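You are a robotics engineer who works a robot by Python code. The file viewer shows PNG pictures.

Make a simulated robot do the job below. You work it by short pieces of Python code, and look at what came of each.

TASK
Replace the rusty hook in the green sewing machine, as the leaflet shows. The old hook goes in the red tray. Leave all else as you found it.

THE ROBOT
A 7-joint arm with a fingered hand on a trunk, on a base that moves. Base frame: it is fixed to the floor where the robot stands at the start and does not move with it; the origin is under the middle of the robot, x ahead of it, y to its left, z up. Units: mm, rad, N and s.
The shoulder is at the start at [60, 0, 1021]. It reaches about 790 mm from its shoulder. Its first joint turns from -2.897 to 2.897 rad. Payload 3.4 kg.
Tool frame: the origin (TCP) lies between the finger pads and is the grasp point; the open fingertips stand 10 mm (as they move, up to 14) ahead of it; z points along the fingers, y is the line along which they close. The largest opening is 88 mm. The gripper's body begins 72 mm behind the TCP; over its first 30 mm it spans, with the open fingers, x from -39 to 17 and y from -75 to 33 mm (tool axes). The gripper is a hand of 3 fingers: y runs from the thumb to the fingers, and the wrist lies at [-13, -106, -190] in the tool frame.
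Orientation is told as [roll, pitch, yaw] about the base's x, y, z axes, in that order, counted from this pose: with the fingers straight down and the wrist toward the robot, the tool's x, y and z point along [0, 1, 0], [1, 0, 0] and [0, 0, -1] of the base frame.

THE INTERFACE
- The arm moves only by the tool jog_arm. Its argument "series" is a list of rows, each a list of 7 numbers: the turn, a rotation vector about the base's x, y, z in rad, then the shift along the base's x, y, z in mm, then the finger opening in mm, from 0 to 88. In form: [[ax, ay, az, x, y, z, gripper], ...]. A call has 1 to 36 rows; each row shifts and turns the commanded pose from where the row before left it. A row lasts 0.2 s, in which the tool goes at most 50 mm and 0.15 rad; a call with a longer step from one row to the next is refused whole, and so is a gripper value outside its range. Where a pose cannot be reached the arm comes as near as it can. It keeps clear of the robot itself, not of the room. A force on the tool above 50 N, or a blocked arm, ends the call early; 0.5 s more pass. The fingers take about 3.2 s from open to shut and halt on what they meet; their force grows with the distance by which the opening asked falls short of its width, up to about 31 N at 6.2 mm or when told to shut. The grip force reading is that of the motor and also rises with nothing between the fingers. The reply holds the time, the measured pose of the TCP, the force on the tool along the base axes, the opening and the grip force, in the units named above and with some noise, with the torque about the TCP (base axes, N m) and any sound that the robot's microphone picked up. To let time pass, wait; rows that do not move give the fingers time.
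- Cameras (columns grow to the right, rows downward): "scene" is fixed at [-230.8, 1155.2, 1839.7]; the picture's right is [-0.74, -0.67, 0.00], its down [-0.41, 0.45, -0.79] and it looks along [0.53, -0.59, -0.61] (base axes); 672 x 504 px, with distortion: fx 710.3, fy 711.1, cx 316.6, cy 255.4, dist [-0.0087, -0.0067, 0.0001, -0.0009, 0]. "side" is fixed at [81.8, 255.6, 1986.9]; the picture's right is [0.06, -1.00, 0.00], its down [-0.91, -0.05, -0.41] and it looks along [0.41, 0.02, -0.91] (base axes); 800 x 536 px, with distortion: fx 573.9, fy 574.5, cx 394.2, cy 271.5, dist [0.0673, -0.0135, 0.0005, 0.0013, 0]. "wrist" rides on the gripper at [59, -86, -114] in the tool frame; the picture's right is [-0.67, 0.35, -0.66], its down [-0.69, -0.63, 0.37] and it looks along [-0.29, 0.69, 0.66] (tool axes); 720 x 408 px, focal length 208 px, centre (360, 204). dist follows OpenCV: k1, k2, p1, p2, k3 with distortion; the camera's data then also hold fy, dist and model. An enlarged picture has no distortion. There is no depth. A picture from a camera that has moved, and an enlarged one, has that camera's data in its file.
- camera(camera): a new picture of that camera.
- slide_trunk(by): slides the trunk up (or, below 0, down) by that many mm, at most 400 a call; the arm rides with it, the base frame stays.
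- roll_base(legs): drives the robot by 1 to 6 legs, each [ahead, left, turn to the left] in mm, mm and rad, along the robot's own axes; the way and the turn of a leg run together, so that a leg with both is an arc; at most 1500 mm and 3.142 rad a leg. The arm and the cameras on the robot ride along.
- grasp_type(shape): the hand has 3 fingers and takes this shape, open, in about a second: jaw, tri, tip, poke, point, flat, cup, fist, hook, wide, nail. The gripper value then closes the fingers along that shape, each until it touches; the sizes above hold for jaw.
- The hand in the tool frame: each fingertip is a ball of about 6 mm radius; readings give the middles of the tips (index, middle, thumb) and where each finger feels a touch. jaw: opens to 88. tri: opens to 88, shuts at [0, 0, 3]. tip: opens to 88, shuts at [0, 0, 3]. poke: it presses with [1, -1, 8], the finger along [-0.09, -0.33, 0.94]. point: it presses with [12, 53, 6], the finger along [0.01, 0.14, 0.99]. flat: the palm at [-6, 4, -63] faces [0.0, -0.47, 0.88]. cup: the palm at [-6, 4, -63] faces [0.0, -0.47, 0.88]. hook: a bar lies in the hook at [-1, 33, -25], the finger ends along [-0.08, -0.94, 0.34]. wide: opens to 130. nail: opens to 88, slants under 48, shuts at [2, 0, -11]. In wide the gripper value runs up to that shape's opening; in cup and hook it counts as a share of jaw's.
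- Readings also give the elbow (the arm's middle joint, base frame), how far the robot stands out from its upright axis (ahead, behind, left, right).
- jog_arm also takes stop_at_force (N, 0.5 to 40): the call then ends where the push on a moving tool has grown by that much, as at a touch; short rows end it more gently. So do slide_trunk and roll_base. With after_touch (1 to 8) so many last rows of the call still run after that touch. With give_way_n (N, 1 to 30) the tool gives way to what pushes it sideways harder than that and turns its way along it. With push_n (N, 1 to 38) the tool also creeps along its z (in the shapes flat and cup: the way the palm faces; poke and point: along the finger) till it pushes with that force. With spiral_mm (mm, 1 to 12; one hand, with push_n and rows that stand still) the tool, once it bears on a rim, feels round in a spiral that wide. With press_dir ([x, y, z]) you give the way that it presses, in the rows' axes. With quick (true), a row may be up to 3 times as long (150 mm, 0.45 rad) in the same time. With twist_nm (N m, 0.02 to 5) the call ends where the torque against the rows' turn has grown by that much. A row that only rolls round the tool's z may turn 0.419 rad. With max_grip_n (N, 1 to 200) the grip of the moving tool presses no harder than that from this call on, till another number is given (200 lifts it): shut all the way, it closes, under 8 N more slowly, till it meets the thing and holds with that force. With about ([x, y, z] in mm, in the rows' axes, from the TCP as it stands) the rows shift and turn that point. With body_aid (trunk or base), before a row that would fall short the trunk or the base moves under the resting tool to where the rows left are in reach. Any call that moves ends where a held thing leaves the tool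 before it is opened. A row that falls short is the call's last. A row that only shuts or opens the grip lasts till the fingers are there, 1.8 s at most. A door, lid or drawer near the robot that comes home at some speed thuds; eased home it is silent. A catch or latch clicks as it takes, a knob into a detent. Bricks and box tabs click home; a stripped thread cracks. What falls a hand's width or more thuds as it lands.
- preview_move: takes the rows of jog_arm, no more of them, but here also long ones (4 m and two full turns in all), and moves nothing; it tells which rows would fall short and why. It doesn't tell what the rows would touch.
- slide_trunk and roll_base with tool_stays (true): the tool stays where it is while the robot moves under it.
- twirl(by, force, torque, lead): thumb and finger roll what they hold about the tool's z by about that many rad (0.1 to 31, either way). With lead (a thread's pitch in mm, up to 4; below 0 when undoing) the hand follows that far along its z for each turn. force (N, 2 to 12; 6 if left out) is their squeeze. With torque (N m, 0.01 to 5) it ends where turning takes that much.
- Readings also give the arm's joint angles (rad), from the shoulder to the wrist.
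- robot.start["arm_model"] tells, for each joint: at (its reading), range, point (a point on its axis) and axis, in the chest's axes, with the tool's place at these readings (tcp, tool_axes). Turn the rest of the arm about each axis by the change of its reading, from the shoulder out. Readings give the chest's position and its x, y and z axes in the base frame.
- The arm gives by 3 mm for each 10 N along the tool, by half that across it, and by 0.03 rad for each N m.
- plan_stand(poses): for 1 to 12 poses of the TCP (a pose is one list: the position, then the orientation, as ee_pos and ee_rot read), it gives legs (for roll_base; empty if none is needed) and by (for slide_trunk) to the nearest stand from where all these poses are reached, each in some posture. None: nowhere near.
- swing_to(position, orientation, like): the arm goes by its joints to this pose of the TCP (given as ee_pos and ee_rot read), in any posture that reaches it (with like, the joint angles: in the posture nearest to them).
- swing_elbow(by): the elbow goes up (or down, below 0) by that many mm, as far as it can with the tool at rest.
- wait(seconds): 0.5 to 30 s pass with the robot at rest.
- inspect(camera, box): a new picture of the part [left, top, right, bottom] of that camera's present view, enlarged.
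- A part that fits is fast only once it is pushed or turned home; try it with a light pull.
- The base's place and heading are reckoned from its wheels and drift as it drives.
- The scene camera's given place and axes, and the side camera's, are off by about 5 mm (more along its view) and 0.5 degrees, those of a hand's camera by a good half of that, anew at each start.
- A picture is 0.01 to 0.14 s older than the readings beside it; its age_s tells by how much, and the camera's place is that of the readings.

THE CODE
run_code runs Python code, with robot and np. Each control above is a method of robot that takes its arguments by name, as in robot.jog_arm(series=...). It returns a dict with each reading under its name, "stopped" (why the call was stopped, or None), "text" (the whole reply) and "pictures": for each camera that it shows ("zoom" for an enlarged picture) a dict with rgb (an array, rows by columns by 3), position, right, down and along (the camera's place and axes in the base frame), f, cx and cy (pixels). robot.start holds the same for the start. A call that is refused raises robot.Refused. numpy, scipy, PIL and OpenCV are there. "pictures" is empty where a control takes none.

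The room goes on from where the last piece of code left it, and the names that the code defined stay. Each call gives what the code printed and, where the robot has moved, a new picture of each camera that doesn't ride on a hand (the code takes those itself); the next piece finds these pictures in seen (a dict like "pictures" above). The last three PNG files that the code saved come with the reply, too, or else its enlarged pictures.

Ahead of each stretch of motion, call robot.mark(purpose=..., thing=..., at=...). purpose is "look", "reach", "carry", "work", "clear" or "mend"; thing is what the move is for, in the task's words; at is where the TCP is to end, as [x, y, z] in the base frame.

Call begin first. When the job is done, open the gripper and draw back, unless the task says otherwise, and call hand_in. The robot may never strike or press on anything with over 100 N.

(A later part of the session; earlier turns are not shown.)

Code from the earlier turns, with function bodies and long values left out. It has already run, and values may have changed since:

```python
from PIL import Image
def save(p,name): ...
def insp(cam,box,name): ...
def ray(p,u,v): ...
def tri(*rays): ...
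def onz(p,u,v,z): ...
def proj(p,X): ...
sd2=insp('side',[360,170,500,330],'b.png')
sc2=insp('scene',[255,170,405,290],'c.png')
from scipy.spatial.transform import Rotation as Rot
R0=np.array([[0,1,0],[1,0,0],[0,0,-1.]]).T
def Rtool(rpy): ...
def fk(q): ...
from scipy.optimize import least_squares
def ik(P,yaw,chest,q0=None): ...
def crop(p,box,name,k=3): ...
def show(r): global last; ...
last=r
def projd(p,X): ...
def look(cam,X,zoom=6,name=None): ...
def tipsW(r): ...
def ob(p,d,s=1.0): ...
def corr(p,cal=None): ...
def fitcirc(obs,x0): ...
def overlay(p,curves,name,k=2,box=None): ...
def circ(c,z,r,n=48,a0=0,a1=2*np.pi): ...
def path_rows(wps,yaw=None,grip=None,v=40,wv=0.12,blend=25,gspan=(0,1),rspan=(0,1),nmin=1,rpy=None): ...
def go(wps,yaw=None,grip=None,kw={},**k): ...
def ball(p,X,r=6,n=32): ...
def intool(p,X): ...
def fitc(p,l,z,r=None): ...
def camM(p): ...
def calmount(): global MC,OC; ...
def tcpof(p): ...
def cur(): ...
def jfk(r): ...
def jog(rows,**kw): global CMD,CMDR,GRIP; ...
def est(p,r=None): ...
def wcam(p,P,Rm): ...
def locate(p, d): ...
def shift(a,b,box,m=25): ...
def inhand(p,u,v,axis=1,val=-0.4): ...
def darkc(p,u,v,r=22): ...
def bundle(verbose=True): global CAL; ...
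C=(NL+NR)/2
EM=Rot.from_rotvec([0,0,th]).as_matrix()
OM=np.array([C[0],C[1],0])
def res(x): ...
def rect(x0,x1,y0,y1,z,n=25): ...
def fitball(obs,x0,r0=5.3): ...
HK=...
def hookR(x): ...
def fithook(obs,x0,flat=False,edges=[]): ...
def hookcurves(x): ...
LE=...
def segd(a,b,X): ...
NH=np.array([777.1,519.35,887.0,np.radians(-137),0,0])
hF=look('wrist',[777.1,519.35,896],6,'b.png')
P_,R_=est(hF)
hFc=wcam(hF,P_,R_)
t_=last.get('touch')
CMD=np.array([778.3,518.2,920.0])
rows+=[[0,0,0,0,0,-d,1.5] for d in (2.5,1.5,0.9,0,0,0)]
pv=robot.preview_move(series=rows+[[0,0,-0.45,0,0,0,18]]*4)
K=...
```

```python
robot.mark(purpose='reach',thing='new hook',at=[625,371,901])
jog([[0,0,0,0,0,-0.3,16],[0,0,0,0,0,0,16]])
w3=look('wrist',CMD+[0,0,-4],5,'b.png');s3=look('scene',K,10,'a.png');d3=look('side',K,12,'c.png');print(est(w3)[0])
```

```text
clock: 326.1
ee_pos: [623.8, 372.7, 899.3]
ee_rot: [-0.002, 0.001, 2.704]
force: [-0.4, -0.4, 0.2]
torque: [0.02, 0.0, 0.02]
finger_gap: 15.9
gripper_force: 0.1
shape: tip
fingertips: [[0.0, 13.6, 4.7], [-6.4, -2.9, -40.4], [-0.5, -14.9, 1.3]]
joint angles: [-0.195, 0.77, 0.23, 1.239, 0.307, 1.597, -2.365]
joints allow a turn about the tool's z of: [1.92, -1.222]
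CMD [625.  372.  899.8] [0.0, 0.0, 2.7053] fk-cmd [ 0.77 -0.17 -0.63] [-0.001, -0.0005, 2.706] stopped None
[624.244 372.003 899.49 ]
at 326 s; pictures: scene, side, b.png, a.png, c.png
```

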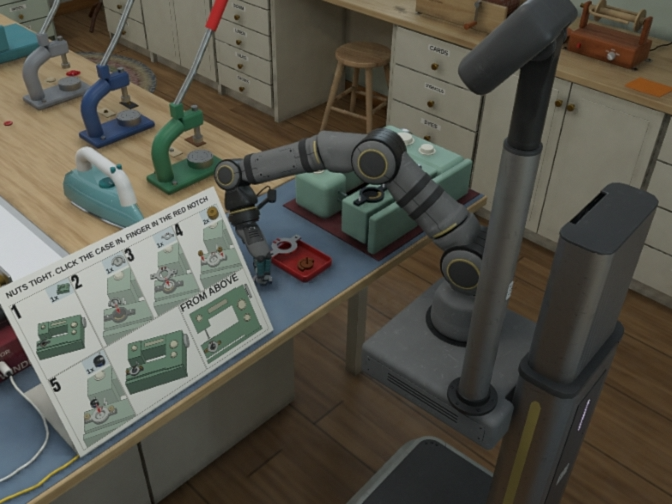

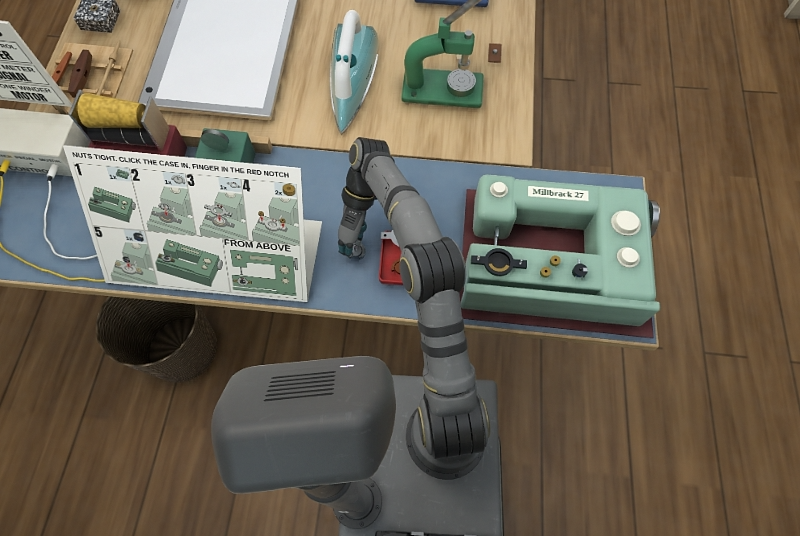

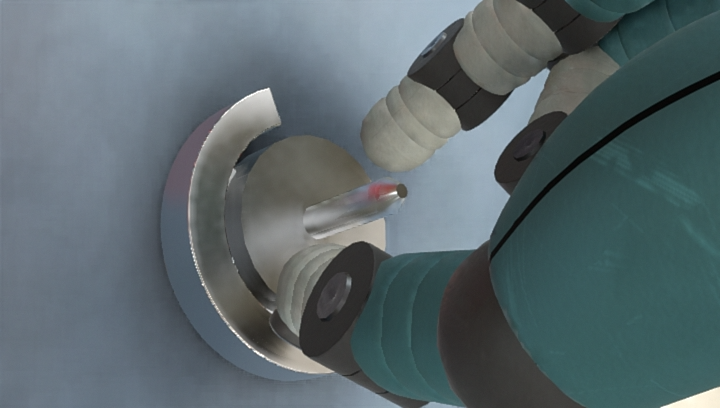

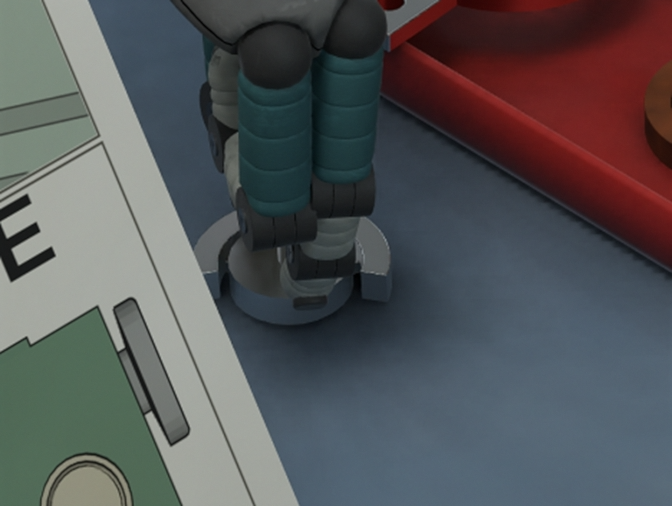

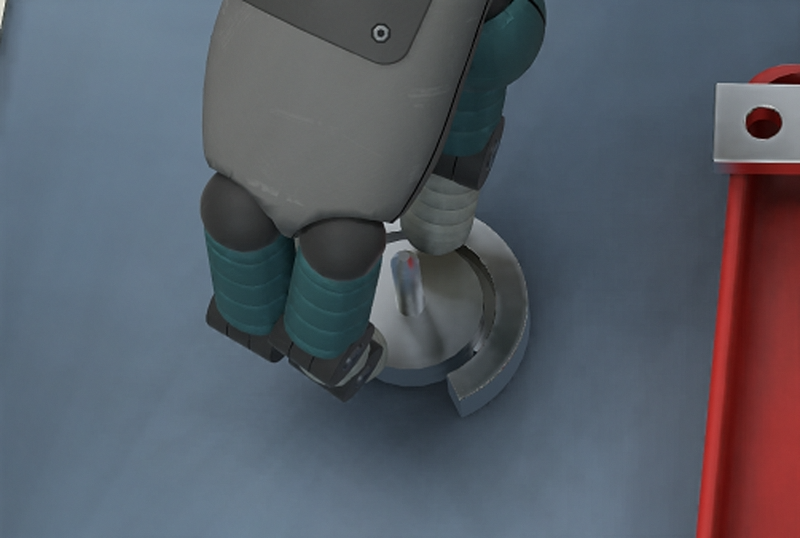

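```python
P_,R_=est(w3);w3c=wcam(w3,P_,R_)
NH=fithook([(w3c,dict(top=(402,190.5),Rout=(270,87.5),Rin=(281,123.5))),(d3,dict(top=(404,255),Rout=(461,398),Rin=(447,375))),(s3,dict(Rout=(386,275),Rin=(361,271)))],[624,371,887,np.radians(-44),0,0],True,[(w3c,21,0,[(187,220)]),(d3,21,0,[(528,312)])])
psi=np.radians(48);tx=np.array([-np.sin(psi),np.cos(psi)]);ty=np.array([np.cos(psi),np.sin(psi)])
T_=NH[:2]-1.1*tx-0.2*ty
CMD=np.array([624.7,372.1,899.7])
rows=path_rows([[T_[0],T_[1],NH[2]+14.2]],None,16,rpy=[0,-0.07,psi],wv=0.135)+[[0,0,0,0,0,0,10]]*2
pv=robot.preview_move(series=rows);print(pv['text'])
if 'every row is in reach' in pv['text']:
    jog(rows)
    w4=look('wrist',CMD+[0,0,-4],5,'b.png');s4=look('scene',K,12,'a.png');d4=look('side',K,12,'c.png');print(est(w4)[0])
```

```text
hook [625.457 370.27  886.491] yaw -45.8 tilt [ 0. -0.] rms 3.09
every row is in reach
fingertips at the last pose, as now bent (base frame): [[635.0, 381.0, 898.0], [627.0, 361.0, 941.0], [616.0, 359.0, 898.0]]
clock: 331.2
ee_pos: [624.9, 369.5, 901.3]
ee_rot: [-0.003, -0.069, 0.841]
force: [-1.0, -0.5, -0.4]
mean force: [0.11, 0.14, -0.12]
torque: [0.01, 0.0, -0.01]
finger_gap: 8.1
gripper_force: 0.0
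shape: tip
fingertips: [[1.6, 9.6, 3.0], [-6.4, -2.9, -40.4], [0.1, -12.2, 2.7]]
joint angles: [-0.124, 0.145, 0.211, 2.196, 1.091, 0.332, -1.482]
joints allow a turn about the tool's z of: [0.175, -3.142]
CMD [626.14 369.39 900.69] [-0.0, -0.07, 0.8378] fk-cmd [ 0.31 -0.59  0.31] [-0.0045, -0.0684, 0.8414] stopped None
[625.225 369.231 900.767]
at 331 s; pictures: scene, side, b.png, a.png, c.png
```

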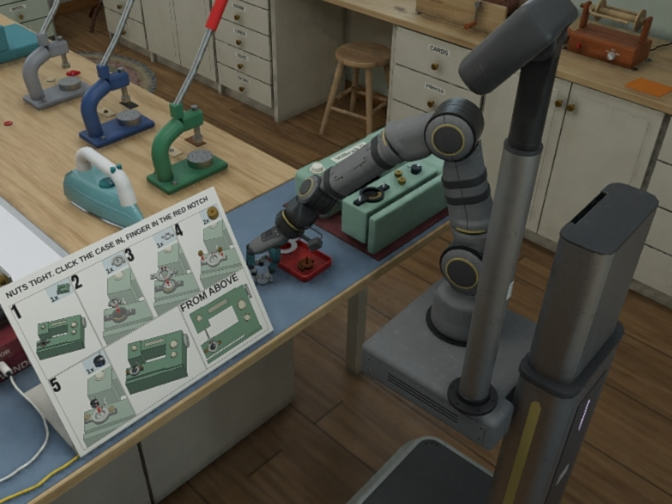

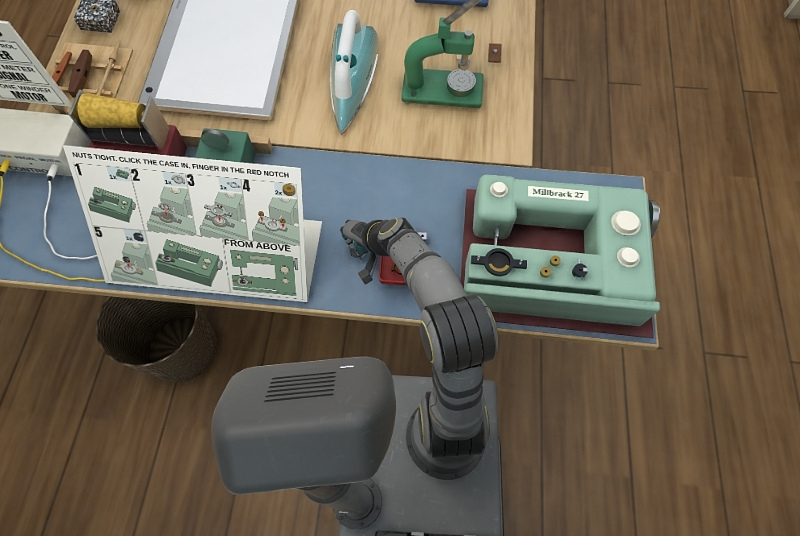

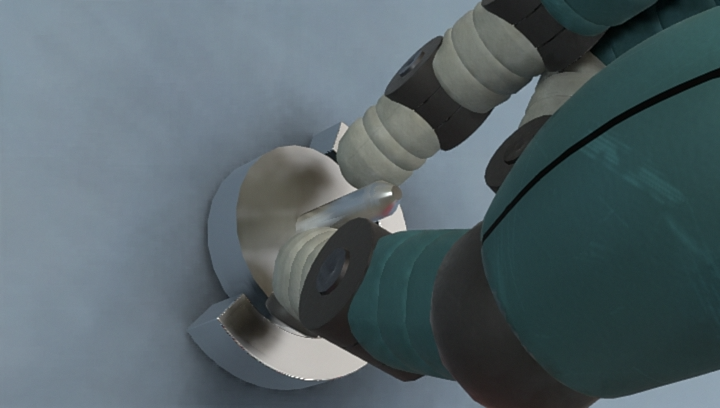

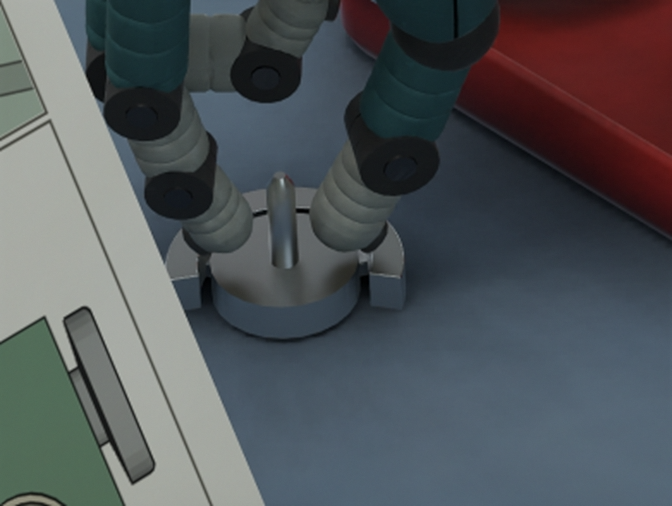

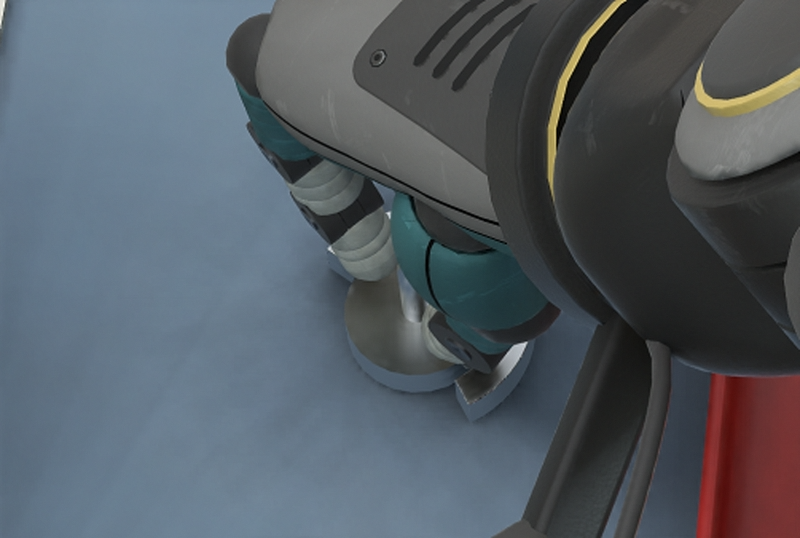

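```python
P_,R_=est(w4);w4c=wcam(w4,P_,R_);Rt=R_.as_matrix()@R0
xw=fithook([(w4c,dict(top=(396.5,193),Rout=(218,319),Rin=(242,293.5),Lout=(342,122))),(s4,dict(top=(281,175),Rout=(400,278),Rin=(369,274),Lin=(199,276)))],NH,True,[(w4c,13,0,[(236.5,215),(293,145)]),(w4c,21,0,[(315,380)])])
Xp=xw[:3]+[0,0,11];print('post in tool',Rt.T@(Xp-P_))
I=tri(ray(corr(d4),364,251),ray(corr(s4),221,221));Th=tri(ray(corr(d4),455,329),ray(corr(s4),344,216));B=tri(ray(corr(d4),417,311),ray(corr(s4),286,260))
for n,X in [('index',I),('thumb',Th),('post',(B[0]+[0,0,11],B[1]))]: print(n,Rt.T@(X[0]-P_),X[1])
I=tri(ray(corr(w4c),373,155),ray(corr(s4),221,221));Th=tri(ray(corr(w4c),319,274),ray(corr(s4),344,216))
for n,X in [('index',I),('thumb',Th)]: print(n,Rt.T@(X[0]-P_),X[1])
```

```text
hook [625.875 369.338 885.503] yaw -45.9 tilt [ 0. -0.] rms 2.28
post in tool [-0.396  0.218  4.291]
index [ 1.97  10.911  4.452] [0.011856443226569358, 0.011856443226576762]
thumb [  0.465 -10.906   5.017] [0.21071979916256256, 0.21071979916264696]
post [ 0.207 -0.008  3.88 ] [0.07711623807286999, 0.07711623807304058]
index [ 0.824 10.851  5.354] [0.03789125501592484, 0.037891255015915774]
thumb [  0.277 -10.711   4.981] [0.041706839657849167, 0.0417068396579071]
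at 331 s; pictures: none, as the robot has not moved
```

```python
jog([[0,0,0,0.74,-0.67,0,10],[0,0,0,0,0,0,10]])
w5=look('wrist',CMD+[0,0,-4],5,'b.png');s5=look('scene',K,12);d5=look('side',K,12,'c.png')
a_,_=shift(d4,d5,(295,160,385,260),15);b_,_=shift(s4,s5,(140,130,225,225),15)
Xi=P_+[0,0,8];J=np.array([np.r_[proj(corr(d4),Xi+e)-proj(corr(d4),Xi),proj(corr(s4),Xi+e)-proj(corr(s4),Xi)] for e in np.eye(3)]).T
mv=np.linalg.lstsq(J,np.r_[a_,b_],rcond=None)[0];print(a_,b_,mv,Rt.T@mv)
```

```text
clock: 331.8
ee_pos: [624.7, 367.7, 901.6]
ee_rot: [-0.004, -0.069, 0.84]
force: [0.4, 0.2, -0.6]
torque: [-0.02, -0.02, 0.01]
finger_gap: 7.7
gripper_force: 0.1
shape: tip
fingertips: [[1.1, 10.8, 4.1], [-6.4, -2.9, -40.4], [0.1, -12.2, 2.7]]
joint angles: [-0.124, 0.145, 0.209, 2.194, 1.086, 0.335, -1.477]
joints allow a turn about the tool's z of: [0.175, -3.142]
CMD [626.88 368.72 900.69] [-0.0, -0.07, 0.8378] fk-cmd [-0.02 -0.32  0.76] [-0.0033, -0.068, 0.8409] stopped None
[ 3.    -6.875] [-2.5   -6.875] [ 1.06  -0.482  0.672] [-1.114  0.392 -0.642]
at 332 s; pictures: scene, side, b.png, c.png
```

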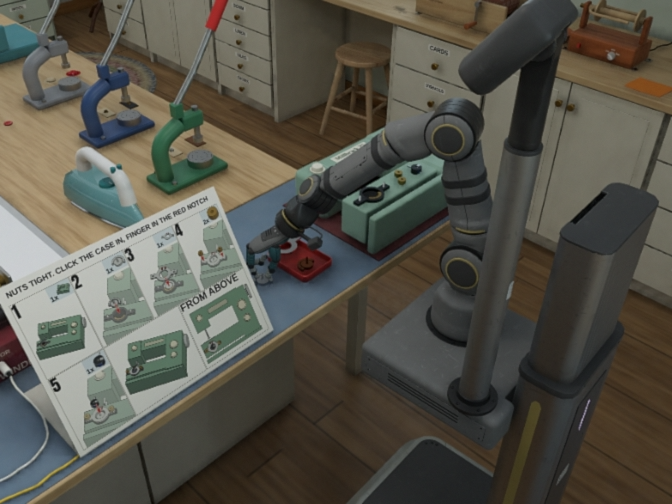

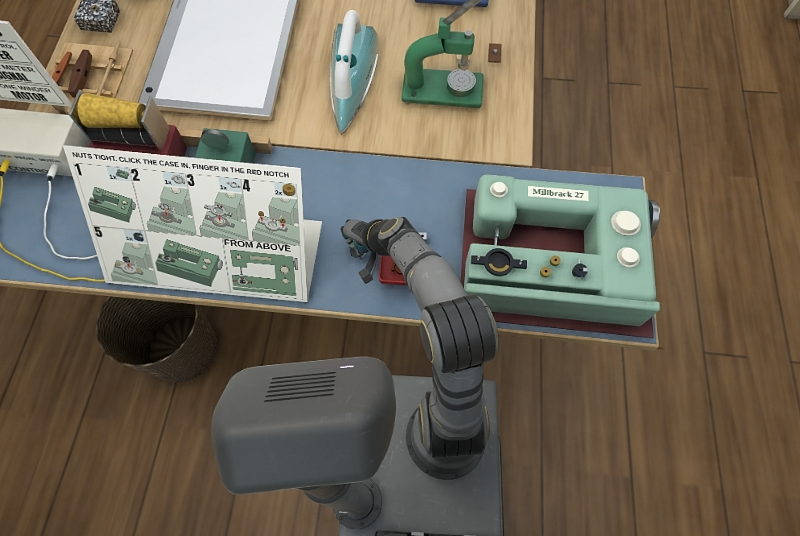

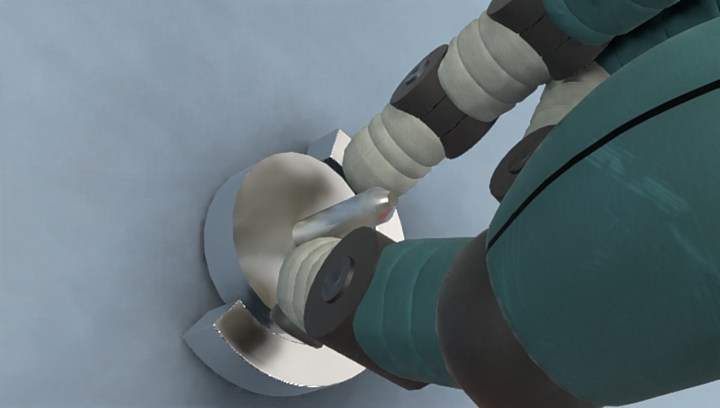

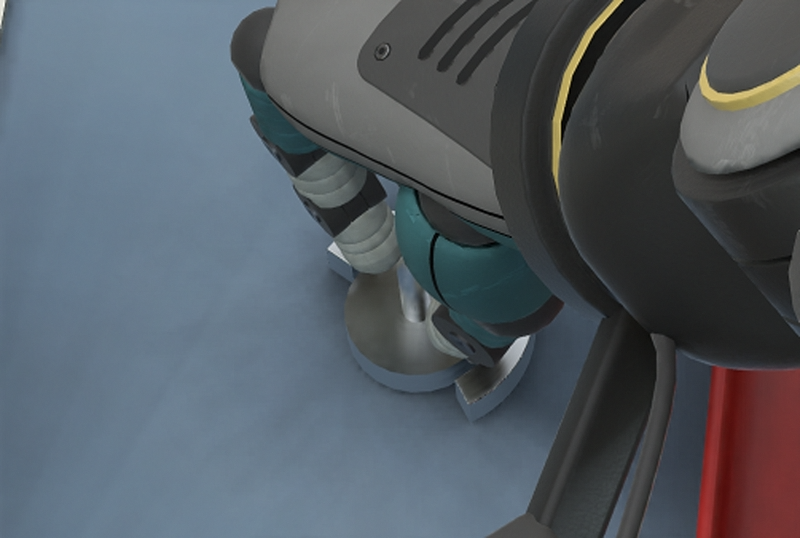

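```python
jog([[0,0,0,0,0,0,1.5]]*3,max_grip_n=5)
t_=last.get('touch')
if last['gripper_force']>2 and t_ and t_[0] and t_[2]:
    robot.mark(purpose='carry',thing='new hook',at=[567.6,82.5,1006])
    CMD=np.array([626.2,368.6,901.3])
    jog([[0,0,0,0,0,d,1.5] for d in (1.5,3,5,6,4.5)])
    w6=look('wrist',CMD+[0,0,-4],5,'a.png')
    t_=last.get('touch')
    if last['gripper_force']>2 and t_ and t_[0] and t_[2] and abs(t_[0][0])<3 and abs(t_[2][0])<3:
        rows=path_rows([[626,368.6,965],[600,260,1045],[567.6,82.5,1045],[567.6,82.5,1019]],None,1.5,rpy=[0,-0.07,np.radians(91.2)],v=30,blend=35,rspan=(0.1,0.85))
        pv=robot.preview_move(series=rows);print(pv['text'])
        if 'every row is in reach' in pv['text']:
            jog(rows)
            w7=look('wrist',C+[0,0,-10],3.3,'b.png');s7=look('scene',C,12,'a.png');d7=look('side',C,12,'c.png');print(est(w7)[0])
```

```text
clock: 333.1
ee_pos: [624.7, 367.7, 901.5]
ee_rot: [-0.004, -0.067, 0.841]
force: [-0.9, 0.3, -0.4]
mean force: [0.01, -0.07, 0.15]
torque: [0.01, 0.01, 0.01]
finger_gap: 0.1
gripper_force: 2.9
shape: tip
fingertips: [[1.3, 6.1, 3.9], [-6.9, -2.6, -45.3], [-0.2, -6.8, 3.7]]
touch: [[2.0, 2.9, 3.8], -, [0.6, -2.3, 2.5]]
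joint angles: [-0.122, 0.147, 0.209, 2.194, 1.086, 0.335, -1.478]
joints allow a turn about the tool's z of: [0.175, -3.142]
CMD [626.88 368.72 900.69] [-0.0, -0.07, 0.8378] fk-cmd [ 0.15 -1.12 -0.04] [-0.0027, -0.0665, 0.8396] stopped None
clock: 334.7
ee_pos: [626.9, 369.3, 920.1]
ee_rot: [-0.004, -0.067, 0.841]
force: [0.5, 0.7, 1.3]
torque: [-0.01, 0.0, 0.01]
finger_gap: 0.1
gripper_force: 3.5
shape: tip
fingertips: [[1.6, 6.7, 4.2], [-6.3, -2.4, -46.3], [-0.2, -6.8, 3.7]]
touch: [[1.5, 4.0, 2.5], -, [0.5, -0.5, 2.3]]
joint angles: [-0.145, 0.103, 0.185, 2.173, 0.962, 0.375, -1.337]
joints allow a turn about the tool's z of: [0.175, -3.142]
CMD [626.2 368.6 921.3] [-0.0, -0.07, 0.8378] fk-cmd [ 1.5  -0.12 -1.6 ] [-0.0028, -0.0676, 0.8407] stopped None
every row is in reach
fingertips at the last pose, as now bent (base frame): [[566.0, 90.0, 1015.0], [575.0, 77.0, 1064.0], [568.0, 77.0, 1015.0]]
clock: 338.9
ee_pos: [566.0, 83.1, 1018.8]
ee_rot: [0.001, -0.07, 1.592]
force: [-0.3, -0.3, -0.3]
torque: [-0.02, -0.02, 0.02]
finger_gap: 0.1
gripper_force: 3.1
shape: tip
fingertips: [[1.9, 4.9, 2.9], [-7.1, -2.5, -44.9], [0.5, -4.3, 2.2]]
joint angles: [0.281, 0.192, -0.318, 1.724, 0.627, 1.686, -2.264]
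joints allow a turn about the tool's z of: [5.061, -1.047]
heard: thud
CMD [ 567.6   82.5 1019. ] [0.0, -0.07, 1.5917] fk-cmd [-1.66 -0.36 -0.36] [-0.0001, -0.0692, 1.5909] stopped None
[ 566.236   82.676 1018.279]
at 340 s; pictures: scene, side, b.png, a.png, c.png
```

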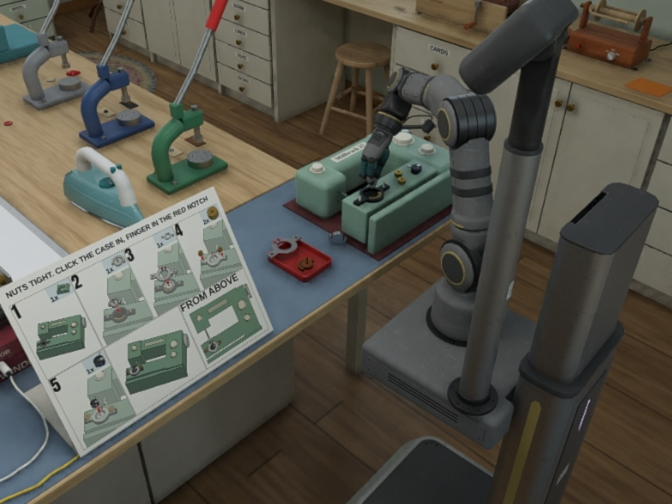

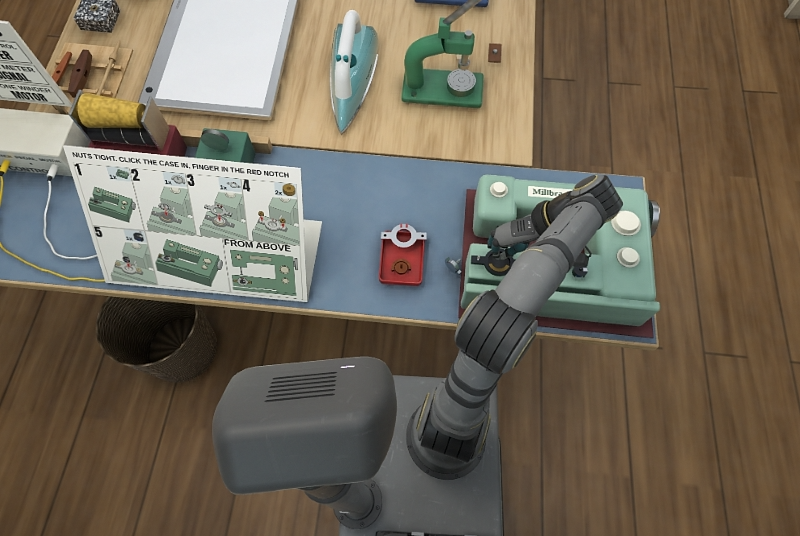

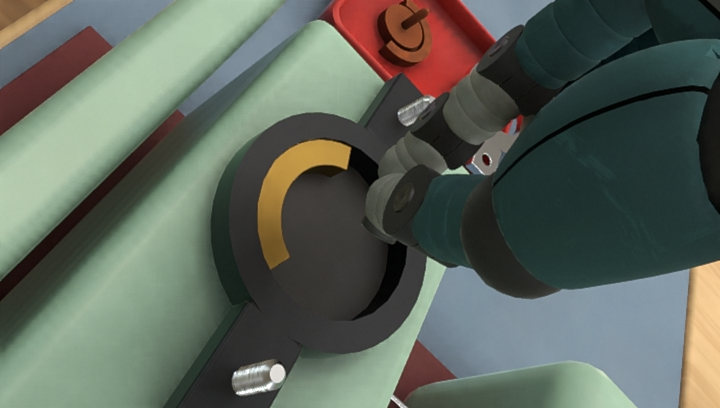

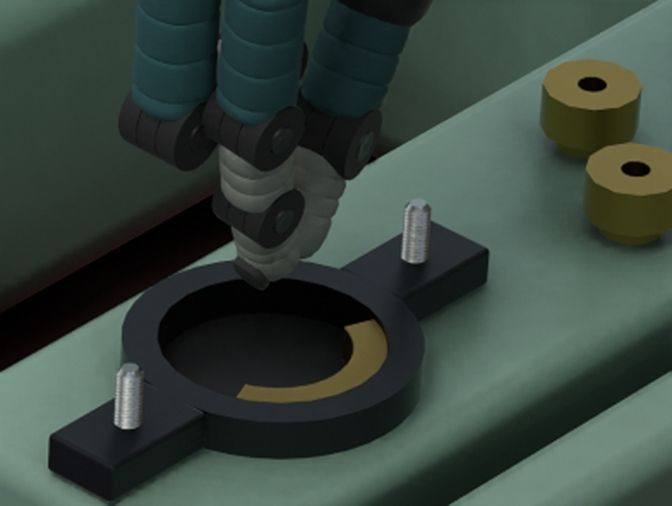

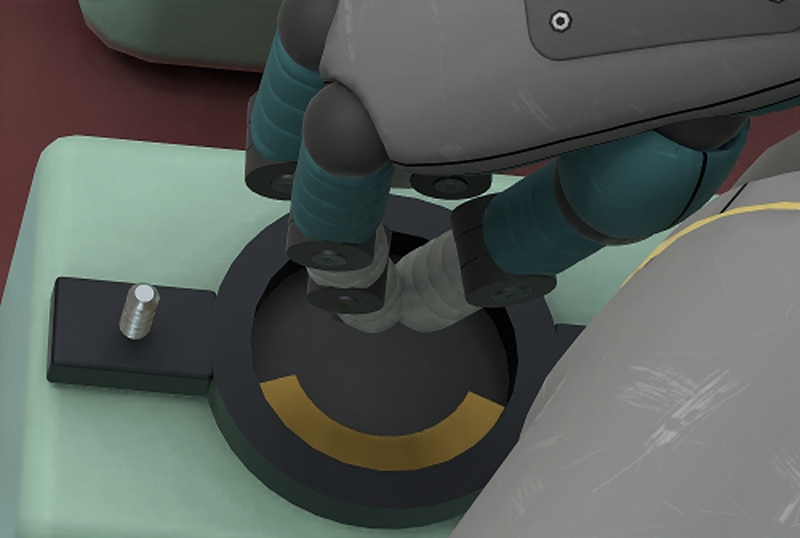

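```python
K=np.array([595,165,890.])
sF=look('scene',K,12,'a.png');dF=look('side',K,12,'b.png')
im=np.hstack([w5['rgb'][:,150:510],w6['rgb'][:,150:510]]);Image.fromarray(im).resize((1440,816),Image.BICUBIC).save('c.png')
print(w5['cx'],w5['cy'],w6['cx'],w6['cy'])
```

```text
409.8 10.0 404.8 0.0
at 340 s; pictures: a.png, b.png, c.png
```

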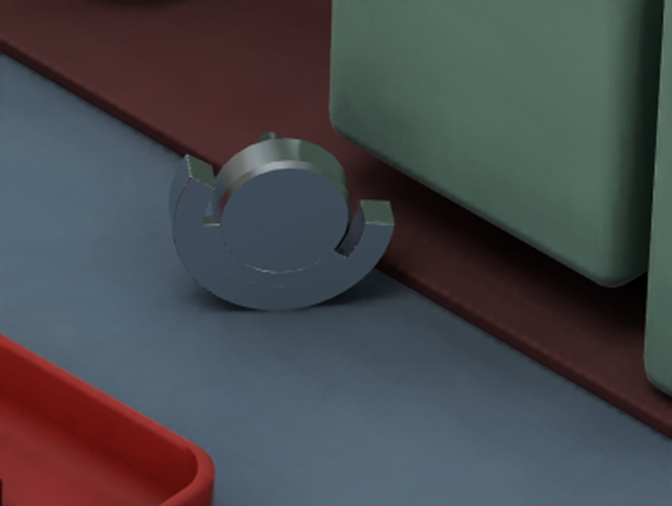

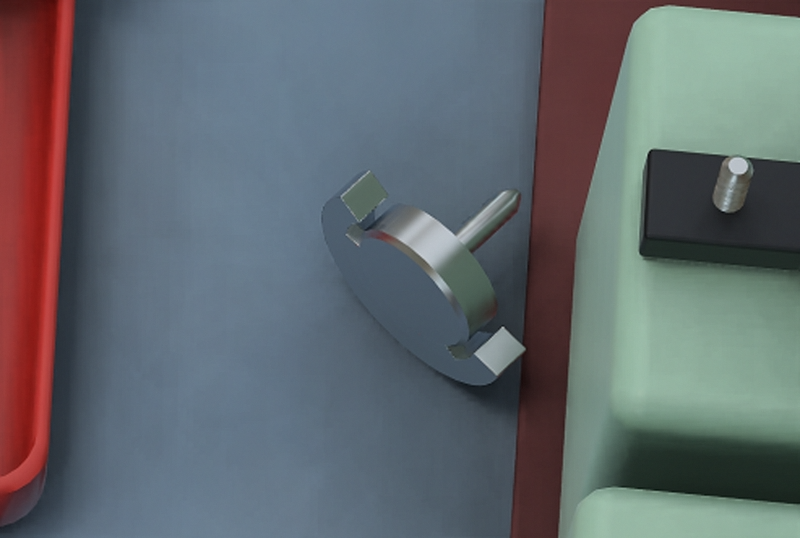

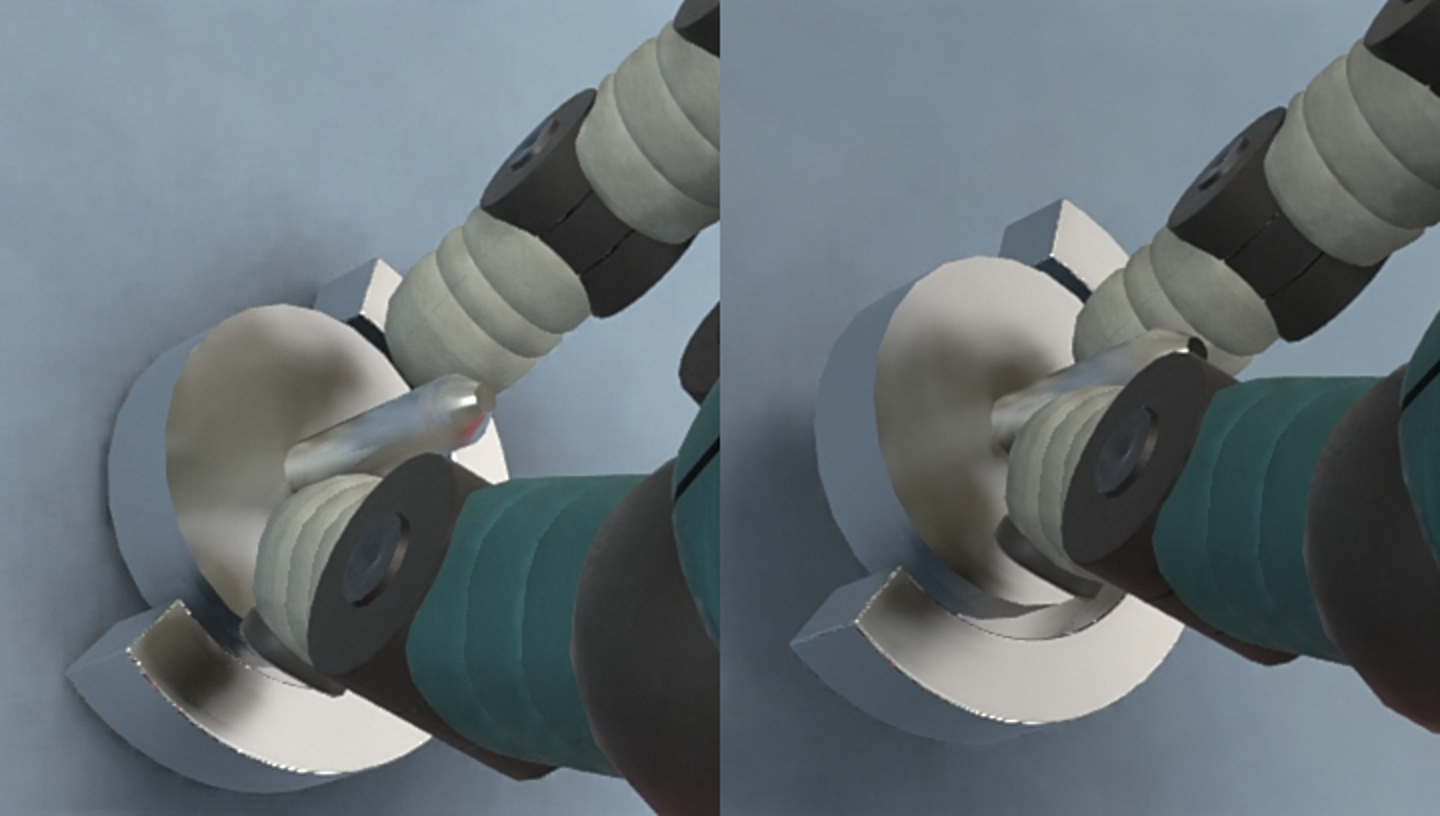

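```python
def fithook6(obs,c0,R0_):
    def res(x):
        Rm=Rot.from_rotvec(x[3:])*R0_
        return np.concatenate([proj(corr(p),x[:3]+Rm.apply(HK[n]))-uv for p,d in obs for n,uv in d.items()])
    s=least_squares(res,[*c0,0,0,0],x_scale=[1,1,1,.03,.03,.03]);Rm=Rot.from_rotvec(s.x[3:])*R0_;print(s.x[:3],'arc',Rm.apply([1,0,0]),'post',Rm.apply([0,0,1]),np.sqrt((s.fun**2).mean()));return s.x[:3],Rm
p_=np.array([.7,-.7,0]);p_/=np.linalg.norm(p_);a_=np.array([0,0,-1.]);Rg=Rot.from_matrix(np.array([a_,np.cross(p_,a_),p_]).T);print(Rg.apply([0,1,0]))
Hc,HR=fithook6([(dF,dict(top=(518,192),Lout=(371,170),Loutb=(341,196),Linb=(358,223),Lin=(388,197),Rin=(504,326),Rout=(525,349),Routb=(496,377),Rinb=(474,353))),(sF,dict(Loutb=(190,177),Linb=(214,188),Lout=(187,156),Routb=(394,225),Rinb=(365,224),Rout=(389,201),Rin=(361,200)))],[595,165,901],Rg)
print(np.degrees(np.arctan2(*HR.apply([0,0,1])[[1,0]])))
# hand geometry from earlier pictures
def tooltri(pa,a,pb,b,P,Rm):
    X,e=tri(ray(corr(pa),*a),ray(corr(pb),*b));return ((Rm.as_matrix()@R0).T@(X-P)).round(1),round(e[0],1)
P_,R_=est(w7)
for n,a,b in [('iDIP',(346,299),(283,217)),('iPIP',(327,251),(284,137)),('mPIP',(284,185),(196,147)),('tIP',(510,290),(365,141))]: print(n,tooltri(d7,a,s7,b,P_,R_))
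def fitbox(sil,x0,fix={}):
    rays=[]
    for p,l in sil:
        for u,v in l:
            o,d=ray(corr(p),u,v);rays.append((EM.T@(o-OM),EM.T@d))
    def res(x):
        lo,hi=x[[0,2,4]]+x[6],x[[1,3,5]]-x[6];out=[(x[k]-v)*5 for k,v in fix.items()]
        for o,d in rays:
            t=((lo+hi)/2-o)@d+np.linspace(-250,250,2001);X=o+np.outer(t,d);out.append(np.linalg.norm(X-np.clip(X,lo,hi),axis=1).min()-x[6])
        return np.array(out)
    s=least_squares(res,x0,loss='soft_l1');print(s.x,s.fun.round(1));return s.x
FA=fitbox([(dF,[(577,240),(610,105),(660,7),(780,12),(566,450)]),(sF,[(332,60),(345,140),(480,217),(600,286)]),(d7,[(20,250),(75,136),(200,145)])],[-35,35,-180,56,882,983.6,8],{2:-180,5:983.6})
BS=fitbox([(dF,[(578,520),(610,488),(780,500)]),(sF,[(655,150),(646,360),(660,392)]),(sd2,[(504,455),(600,474),(520,385)]),(sc2,[(497,330),(515,354),(600,310),(600,140)])],[-70,-45,-280,60,882,996,8],{2:-280})
```

```text
[0.707 0.707 0.   ]
[598.419 160.042 898.529] arc [ 0.254  0.194 -0.948] post [ 0.717 -0.695  0.051] 1.3542575097566745
-44.07673917245194
iDIP (array([ 8.4, 12.4, -8. ]), 0.1)
iPIP (array([ 11.3,  20. , -28.7]), 0.6)
mPIP (array([ -3.4,  24.9, -22.5]), 0.0)
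tIP (array([  8.2, -11.8, -14.4]), 0.0)
[ -36.366   39.192 -180.      55.237  880.342  983.6     -0.   ] [-0. -0.  0.  0.  0.  0.  0.  0.  0.  0.  0.  0.  0.  0.]
[ -66.216  -45.133 -280.      59.069  884.733  990.795   -0.   ] [-0.  0.  0.  0.  0.  0.  0.  0.  0.  0.  0.  0.  0.  0.]
at 340 s; pictures: none, as the robot has not moved
```

```python
def handsph(g):
    h=g/2-10
    return np.array([[0.5,16+h,3.5,6.5],[1,22+0.85*h,-6,8.5],[3,27+0.6*h,-27,10.5],[8,19,-62,10],[5,24,-45,8],[-11,27,-22,11],[-10,25,-42,8],[-9,21,-60,10],[-8,3,-25,8.5],[0,-17-h,2.5,8],[0,-24-0.75*h,-14,11],[0,-32-0.4*h,-40,11],[-3,-28,-70,17],[-5,-10,-80,23],[-10,-40,-100,29],[-13,-64,-134,43],[-13,-106,-190,58],[63,-100,-127,27]])
BOX={'free':([-36,-180,880],[36,56,984]),'bed':([-69,-285,880],[-44,61,996]),'head':([99,-35,880],[209,46,985])}
def clear(P,Rm,g):
    s=handsph(g);W=P+s[:,:3]@(Rm.as_matrix()@R0).T;X=(W-OM)@EM;out={}
    for n,(lo,hi) in BOX.items():
        d=np.linalg.norm(X-np.clip(X,lo,hi),axis=1)-s[:,3];out[n]=(round(d.min(),1),int(d.argmin()))
    d=np.linalg.norm(W-np.clip(W,[551,220,879],[687,320,911]),axis=1)-s[:,3];out['tray']=(round(d.min(),1),int(d.argmin()))
    d=W[:,2]-879-s[:,3];out['table']=(round(d.min(),1),int(d.argmin()))
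    out['leaf']=round(min(np.linalg.norm(LE-w_,axis=1).min()-r_ for w_,r_ in zip(W,s[:,3])))
    return {k:(tuple(float(a) for a in v) if isinstance(v,tuple) else v) for k,v in out.items()}
pdir=HR.apply([0,0,1]);lat=np.array([0.695,0.717,0]);mid=Hc-3.5*pdir
PIN=mid+8.7*lat+[0,0,4.8];print(PIN)
for yw,ro in [(-44,0),(-44,-15),(-44,-25),(-36,-15),(-36,-25)]:
    Rm=Rot.from_euler('xyz',[np.radians(ro),-0.05,np.radians(yw)]);T=PIN-(Rm.as_matrix()@R0)@[1,0,3.5]
    q,e,_=None,None,None
    print(yw,ro,T,clear(T,Rm,20))
Rm=Rot.from_euler('xyz',[np.radians(-20),-0.05,np.radians(-41)]);T=PIN-(Rm.as_matrix()@R0)@[1,0,3.5]
CMD=np.array([566.8,82.6,1018.6])
rows=path_rows([[567,83,1050],[T[0],T[1]+8,1050],[T[0],T[1]+4,990],[T[0],T[1],T[2]+24]],None,20,rpy=Rm.as_euler('xyz'),v=30,blend=25,rspan=(0.02,0.72),wv=0.14)
print(len(rows),robot.preview_move(series=rows)['text'])
P_,R_=cur()
for i,r_ in enumerate(rows):
    P_=P_+r_[3:6];R_=Rot.from_rotvec(r_[:3])*R_
    if i%3==0 or i==len(rows)-1: print(P_.round(),np.degrees(R_.as_euler('xyz')).round(),clear(P_,R_,20))
```

```text
[601.954 168.712 903.152]
-44 0 [601.134 168.114 906.647] {'free': (-2.5, 5.0), 'bed': (30.2, 14.0), 'head': (44.3, 2.0), 'tray': (24.8, 10.0), 'table': (16.3, 9.0), 'leaf': 144}
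-44 -15 [601.782 168.795 906.787] {'free': (4.5, 5.0), 'bed': (57.0, 14.0), 'head': (43.1, 2.0), 'tray': (21.5, 10.0), 'table': (16.5, 9.0), 'leaf': 121}
-44 -25 [602.223 169.249 906.742] {'free': (9.4, 5.0), 'bed': (64.1, 9.0), 'head': (42.9, 2.0), 'tray': (19.3, 10.0), 'table': (16.6, 9.0), 'leaf': 106}
-36 -15 [601.772 168.77  906.787] {'free': (8.1, 5.0), 'bed': (50.7, 14.0), 'head': (44.0, 5.0), 'tray': (23.8, 10.0), 'table': (16.5, 9.0), 'leaf': 124}
-36 -25 [602.146 169.281 906.742] {'free': (12.9, 5.0), 'bed': (61.9, 9.0), 'head': (43.6, 5.0), 'tray': (21.3, 10.0), 'table': (16.6, 9.0), 'leaf': 111}
33 every row is in reach
fingertips at the last pose, as now bent (base frame): [[607.0, 166.0, 928.0], [605.0, 179.0, 975.0], [599.0, 172.0, 929.0]]
[ 567.   83. 1021.] [ 0. -4. 91.] {'free': (25.5, 9.0), 'bed': (41.6, 0.0), 'head': (95.0, 9.0), 'tray': (155.7, 0.0), 'table': (130.5, 9.0), 'leaf': 338}
[ 567.   83. 1034.] [-1. -3. 83.] {'free': (38.5, 9.0), 'bed': (47.0, 9.0), 'head': (101.4, 5.0), 'tray': (164.0, 0.0), 'table': (143.5, 9.0), 'leaf': 338}
[ 570.   92. 1048.] [-2. -0. 68.] {'free': (53.3, 9.0), 'bed': (56.5, 9.0), 'head': (102.1, 0.0), 'tray': (168.2, 0.0), 'table': (158.3, 9.0), 'leaf': 328}
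[ 579.  114. 1050.] [-5.  2. 49.] {'free': (55.4, 0.0), 'bed': (60.0, 9.0), 'head': (93.5, 0.0), 'tray': (157.9, 0.0), 'table': (160.4, 0.0), 'leaf': 307}
[ 588.  139. 1050.] [-9.  3. 27.] {'free': (55.8, 0.0), 'bed': (62.7, 9.0), 'head': (86.1, 0.0), 'tray': (147.1, 0.0), 'table': (160.1, 0.0), 'leaf': 281}
[ 598.  165. 1048.] [-14.   3.   4.] {'free': (59.1, 9.0), 'bed': (68.2, 9.0), 'head': (84.2, 0.0), 'tray': (136.6, 0.0), 'table': (158.1, 0.0), 'leaf': 226}
[ 602.  175. 1024.] [-17.   0. -19.] {'free': (43.6, 0.0), 'bed': (65.3, 9.0), 'head': (69.9, 1.0), 'tray': (109.5, 9.0), 'table': (134.5, 9.0), 'leaf': 153}
[602. 173. 996.] [-20.  -3. -41.] {'free': (22.2, 0.0), 'bed': (65.2, 9.0), 'head': (55.1, 1.0), 'tray': (81.9, 9.0), 'table': (106.3, 9.0), 'leaf': 112}
[602. 172. 972.] [-20.  -3. -41.] {'free': (14.3, 5.0), 'bed': (64.5, 9.0), 'head': (47.0, 2.0), 'tray': (61.0, 9.0), 'table': (81.7, 9.0), 'leaf': 112}
[602. 170. 951.] [-20.  -3. -41.] {'free': (9.3, 5.0), 'bed': (63.8, 9.0), 'head': (44.6, 2.0), 'tray': (46.1, 9.0), 'table': (61.3, 9.0), 'leaf': 113}
[602. 169. 937.] [-20.  -3. -41.] {'free': (8.6, 5.0), 'bed': (63.3, 9.0), 'head': (43.9, 2.0), 'tray': (37.7, 10.0), 'table': (46.6, 9.0), 'leaf': 114}
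[602. 169. 931.] [-20.  -3. -41.] {'free': (8.3, 5.0), 'bed': (63.1, 9.0), 'head': (43.6, 2.0), 'tray': (33.5, 10.0), 'table': (40.6, 9.0), 'leaf': 115}
at 340 s; pictures: scene, side
```

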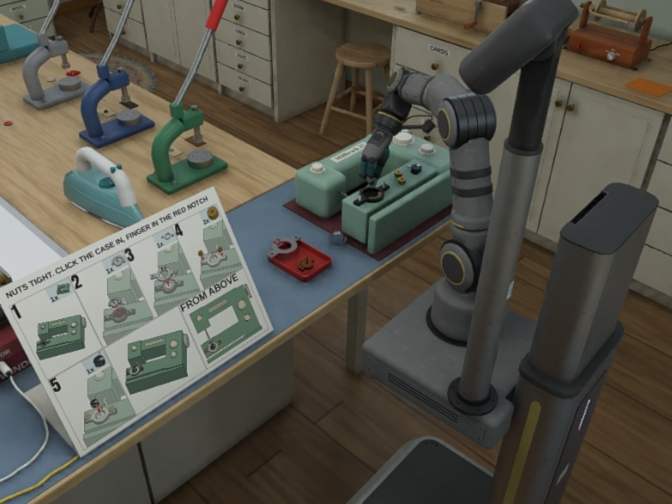

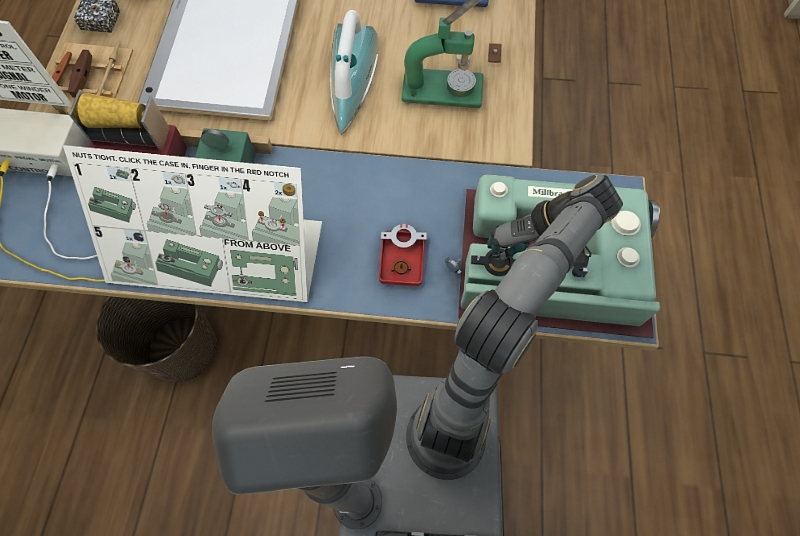

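```python
robot.mark(purpose='mend',thing='new hook',at=[float(a) for a in T])
RPIN=Rm;TPIN=T.copy()
rows=path_rows([[567,83,1050],[T[0]-2,T[1]+14,1050],[T[0]-1,T[1]+7,990],[T[0],T[1]+0.5,T[2]+24]],None,20,rpy=Rm.as_euler('xyz'),v=30,blend=25,rspan=(0.02,0.70),wv=0.14)
jog(rows)
w8=look('wrist',PIN,3.5,'b.png');s8=look('scene',PIN+[0,0,25],6,'a.png');d8=look('side',PIN+[0,0,20],6,'c.png');print(est(w8)[0])
```

```text
clock: 347.2
ee_pos: [603.7, 171.5, 931.7]
ee_rot: [-0.355, -0.05, -0.711]
force: [0.0, 0.6, -0.8]
torque: [-0.02, 0.02, 0.02]
finger_gap: 20.8
gripper_force: 0.1
shape: tip
fingertips: [[0.2, 16.6, 3.6], [-7.0, -3.1, -40.2], [0.3, -17.5, 2.1]]
joint angles: [1.44, -0.574, 1.623, 2.166, -0.253, 0.784, 1.019]
joints allow a turn about the tool's z of: [2.443, -4.014]
CMD [601.99 169.52 930.78] [-0.3491, -0.05, -0.7156] fk-cmd [1.17 2.36 1.34] [-0.3552, -0.0492, -0.7134] stopped None
[602.874 171.205 931.636]
at 347 s; pictures: scene, side, b.png, a.png, c.png
```

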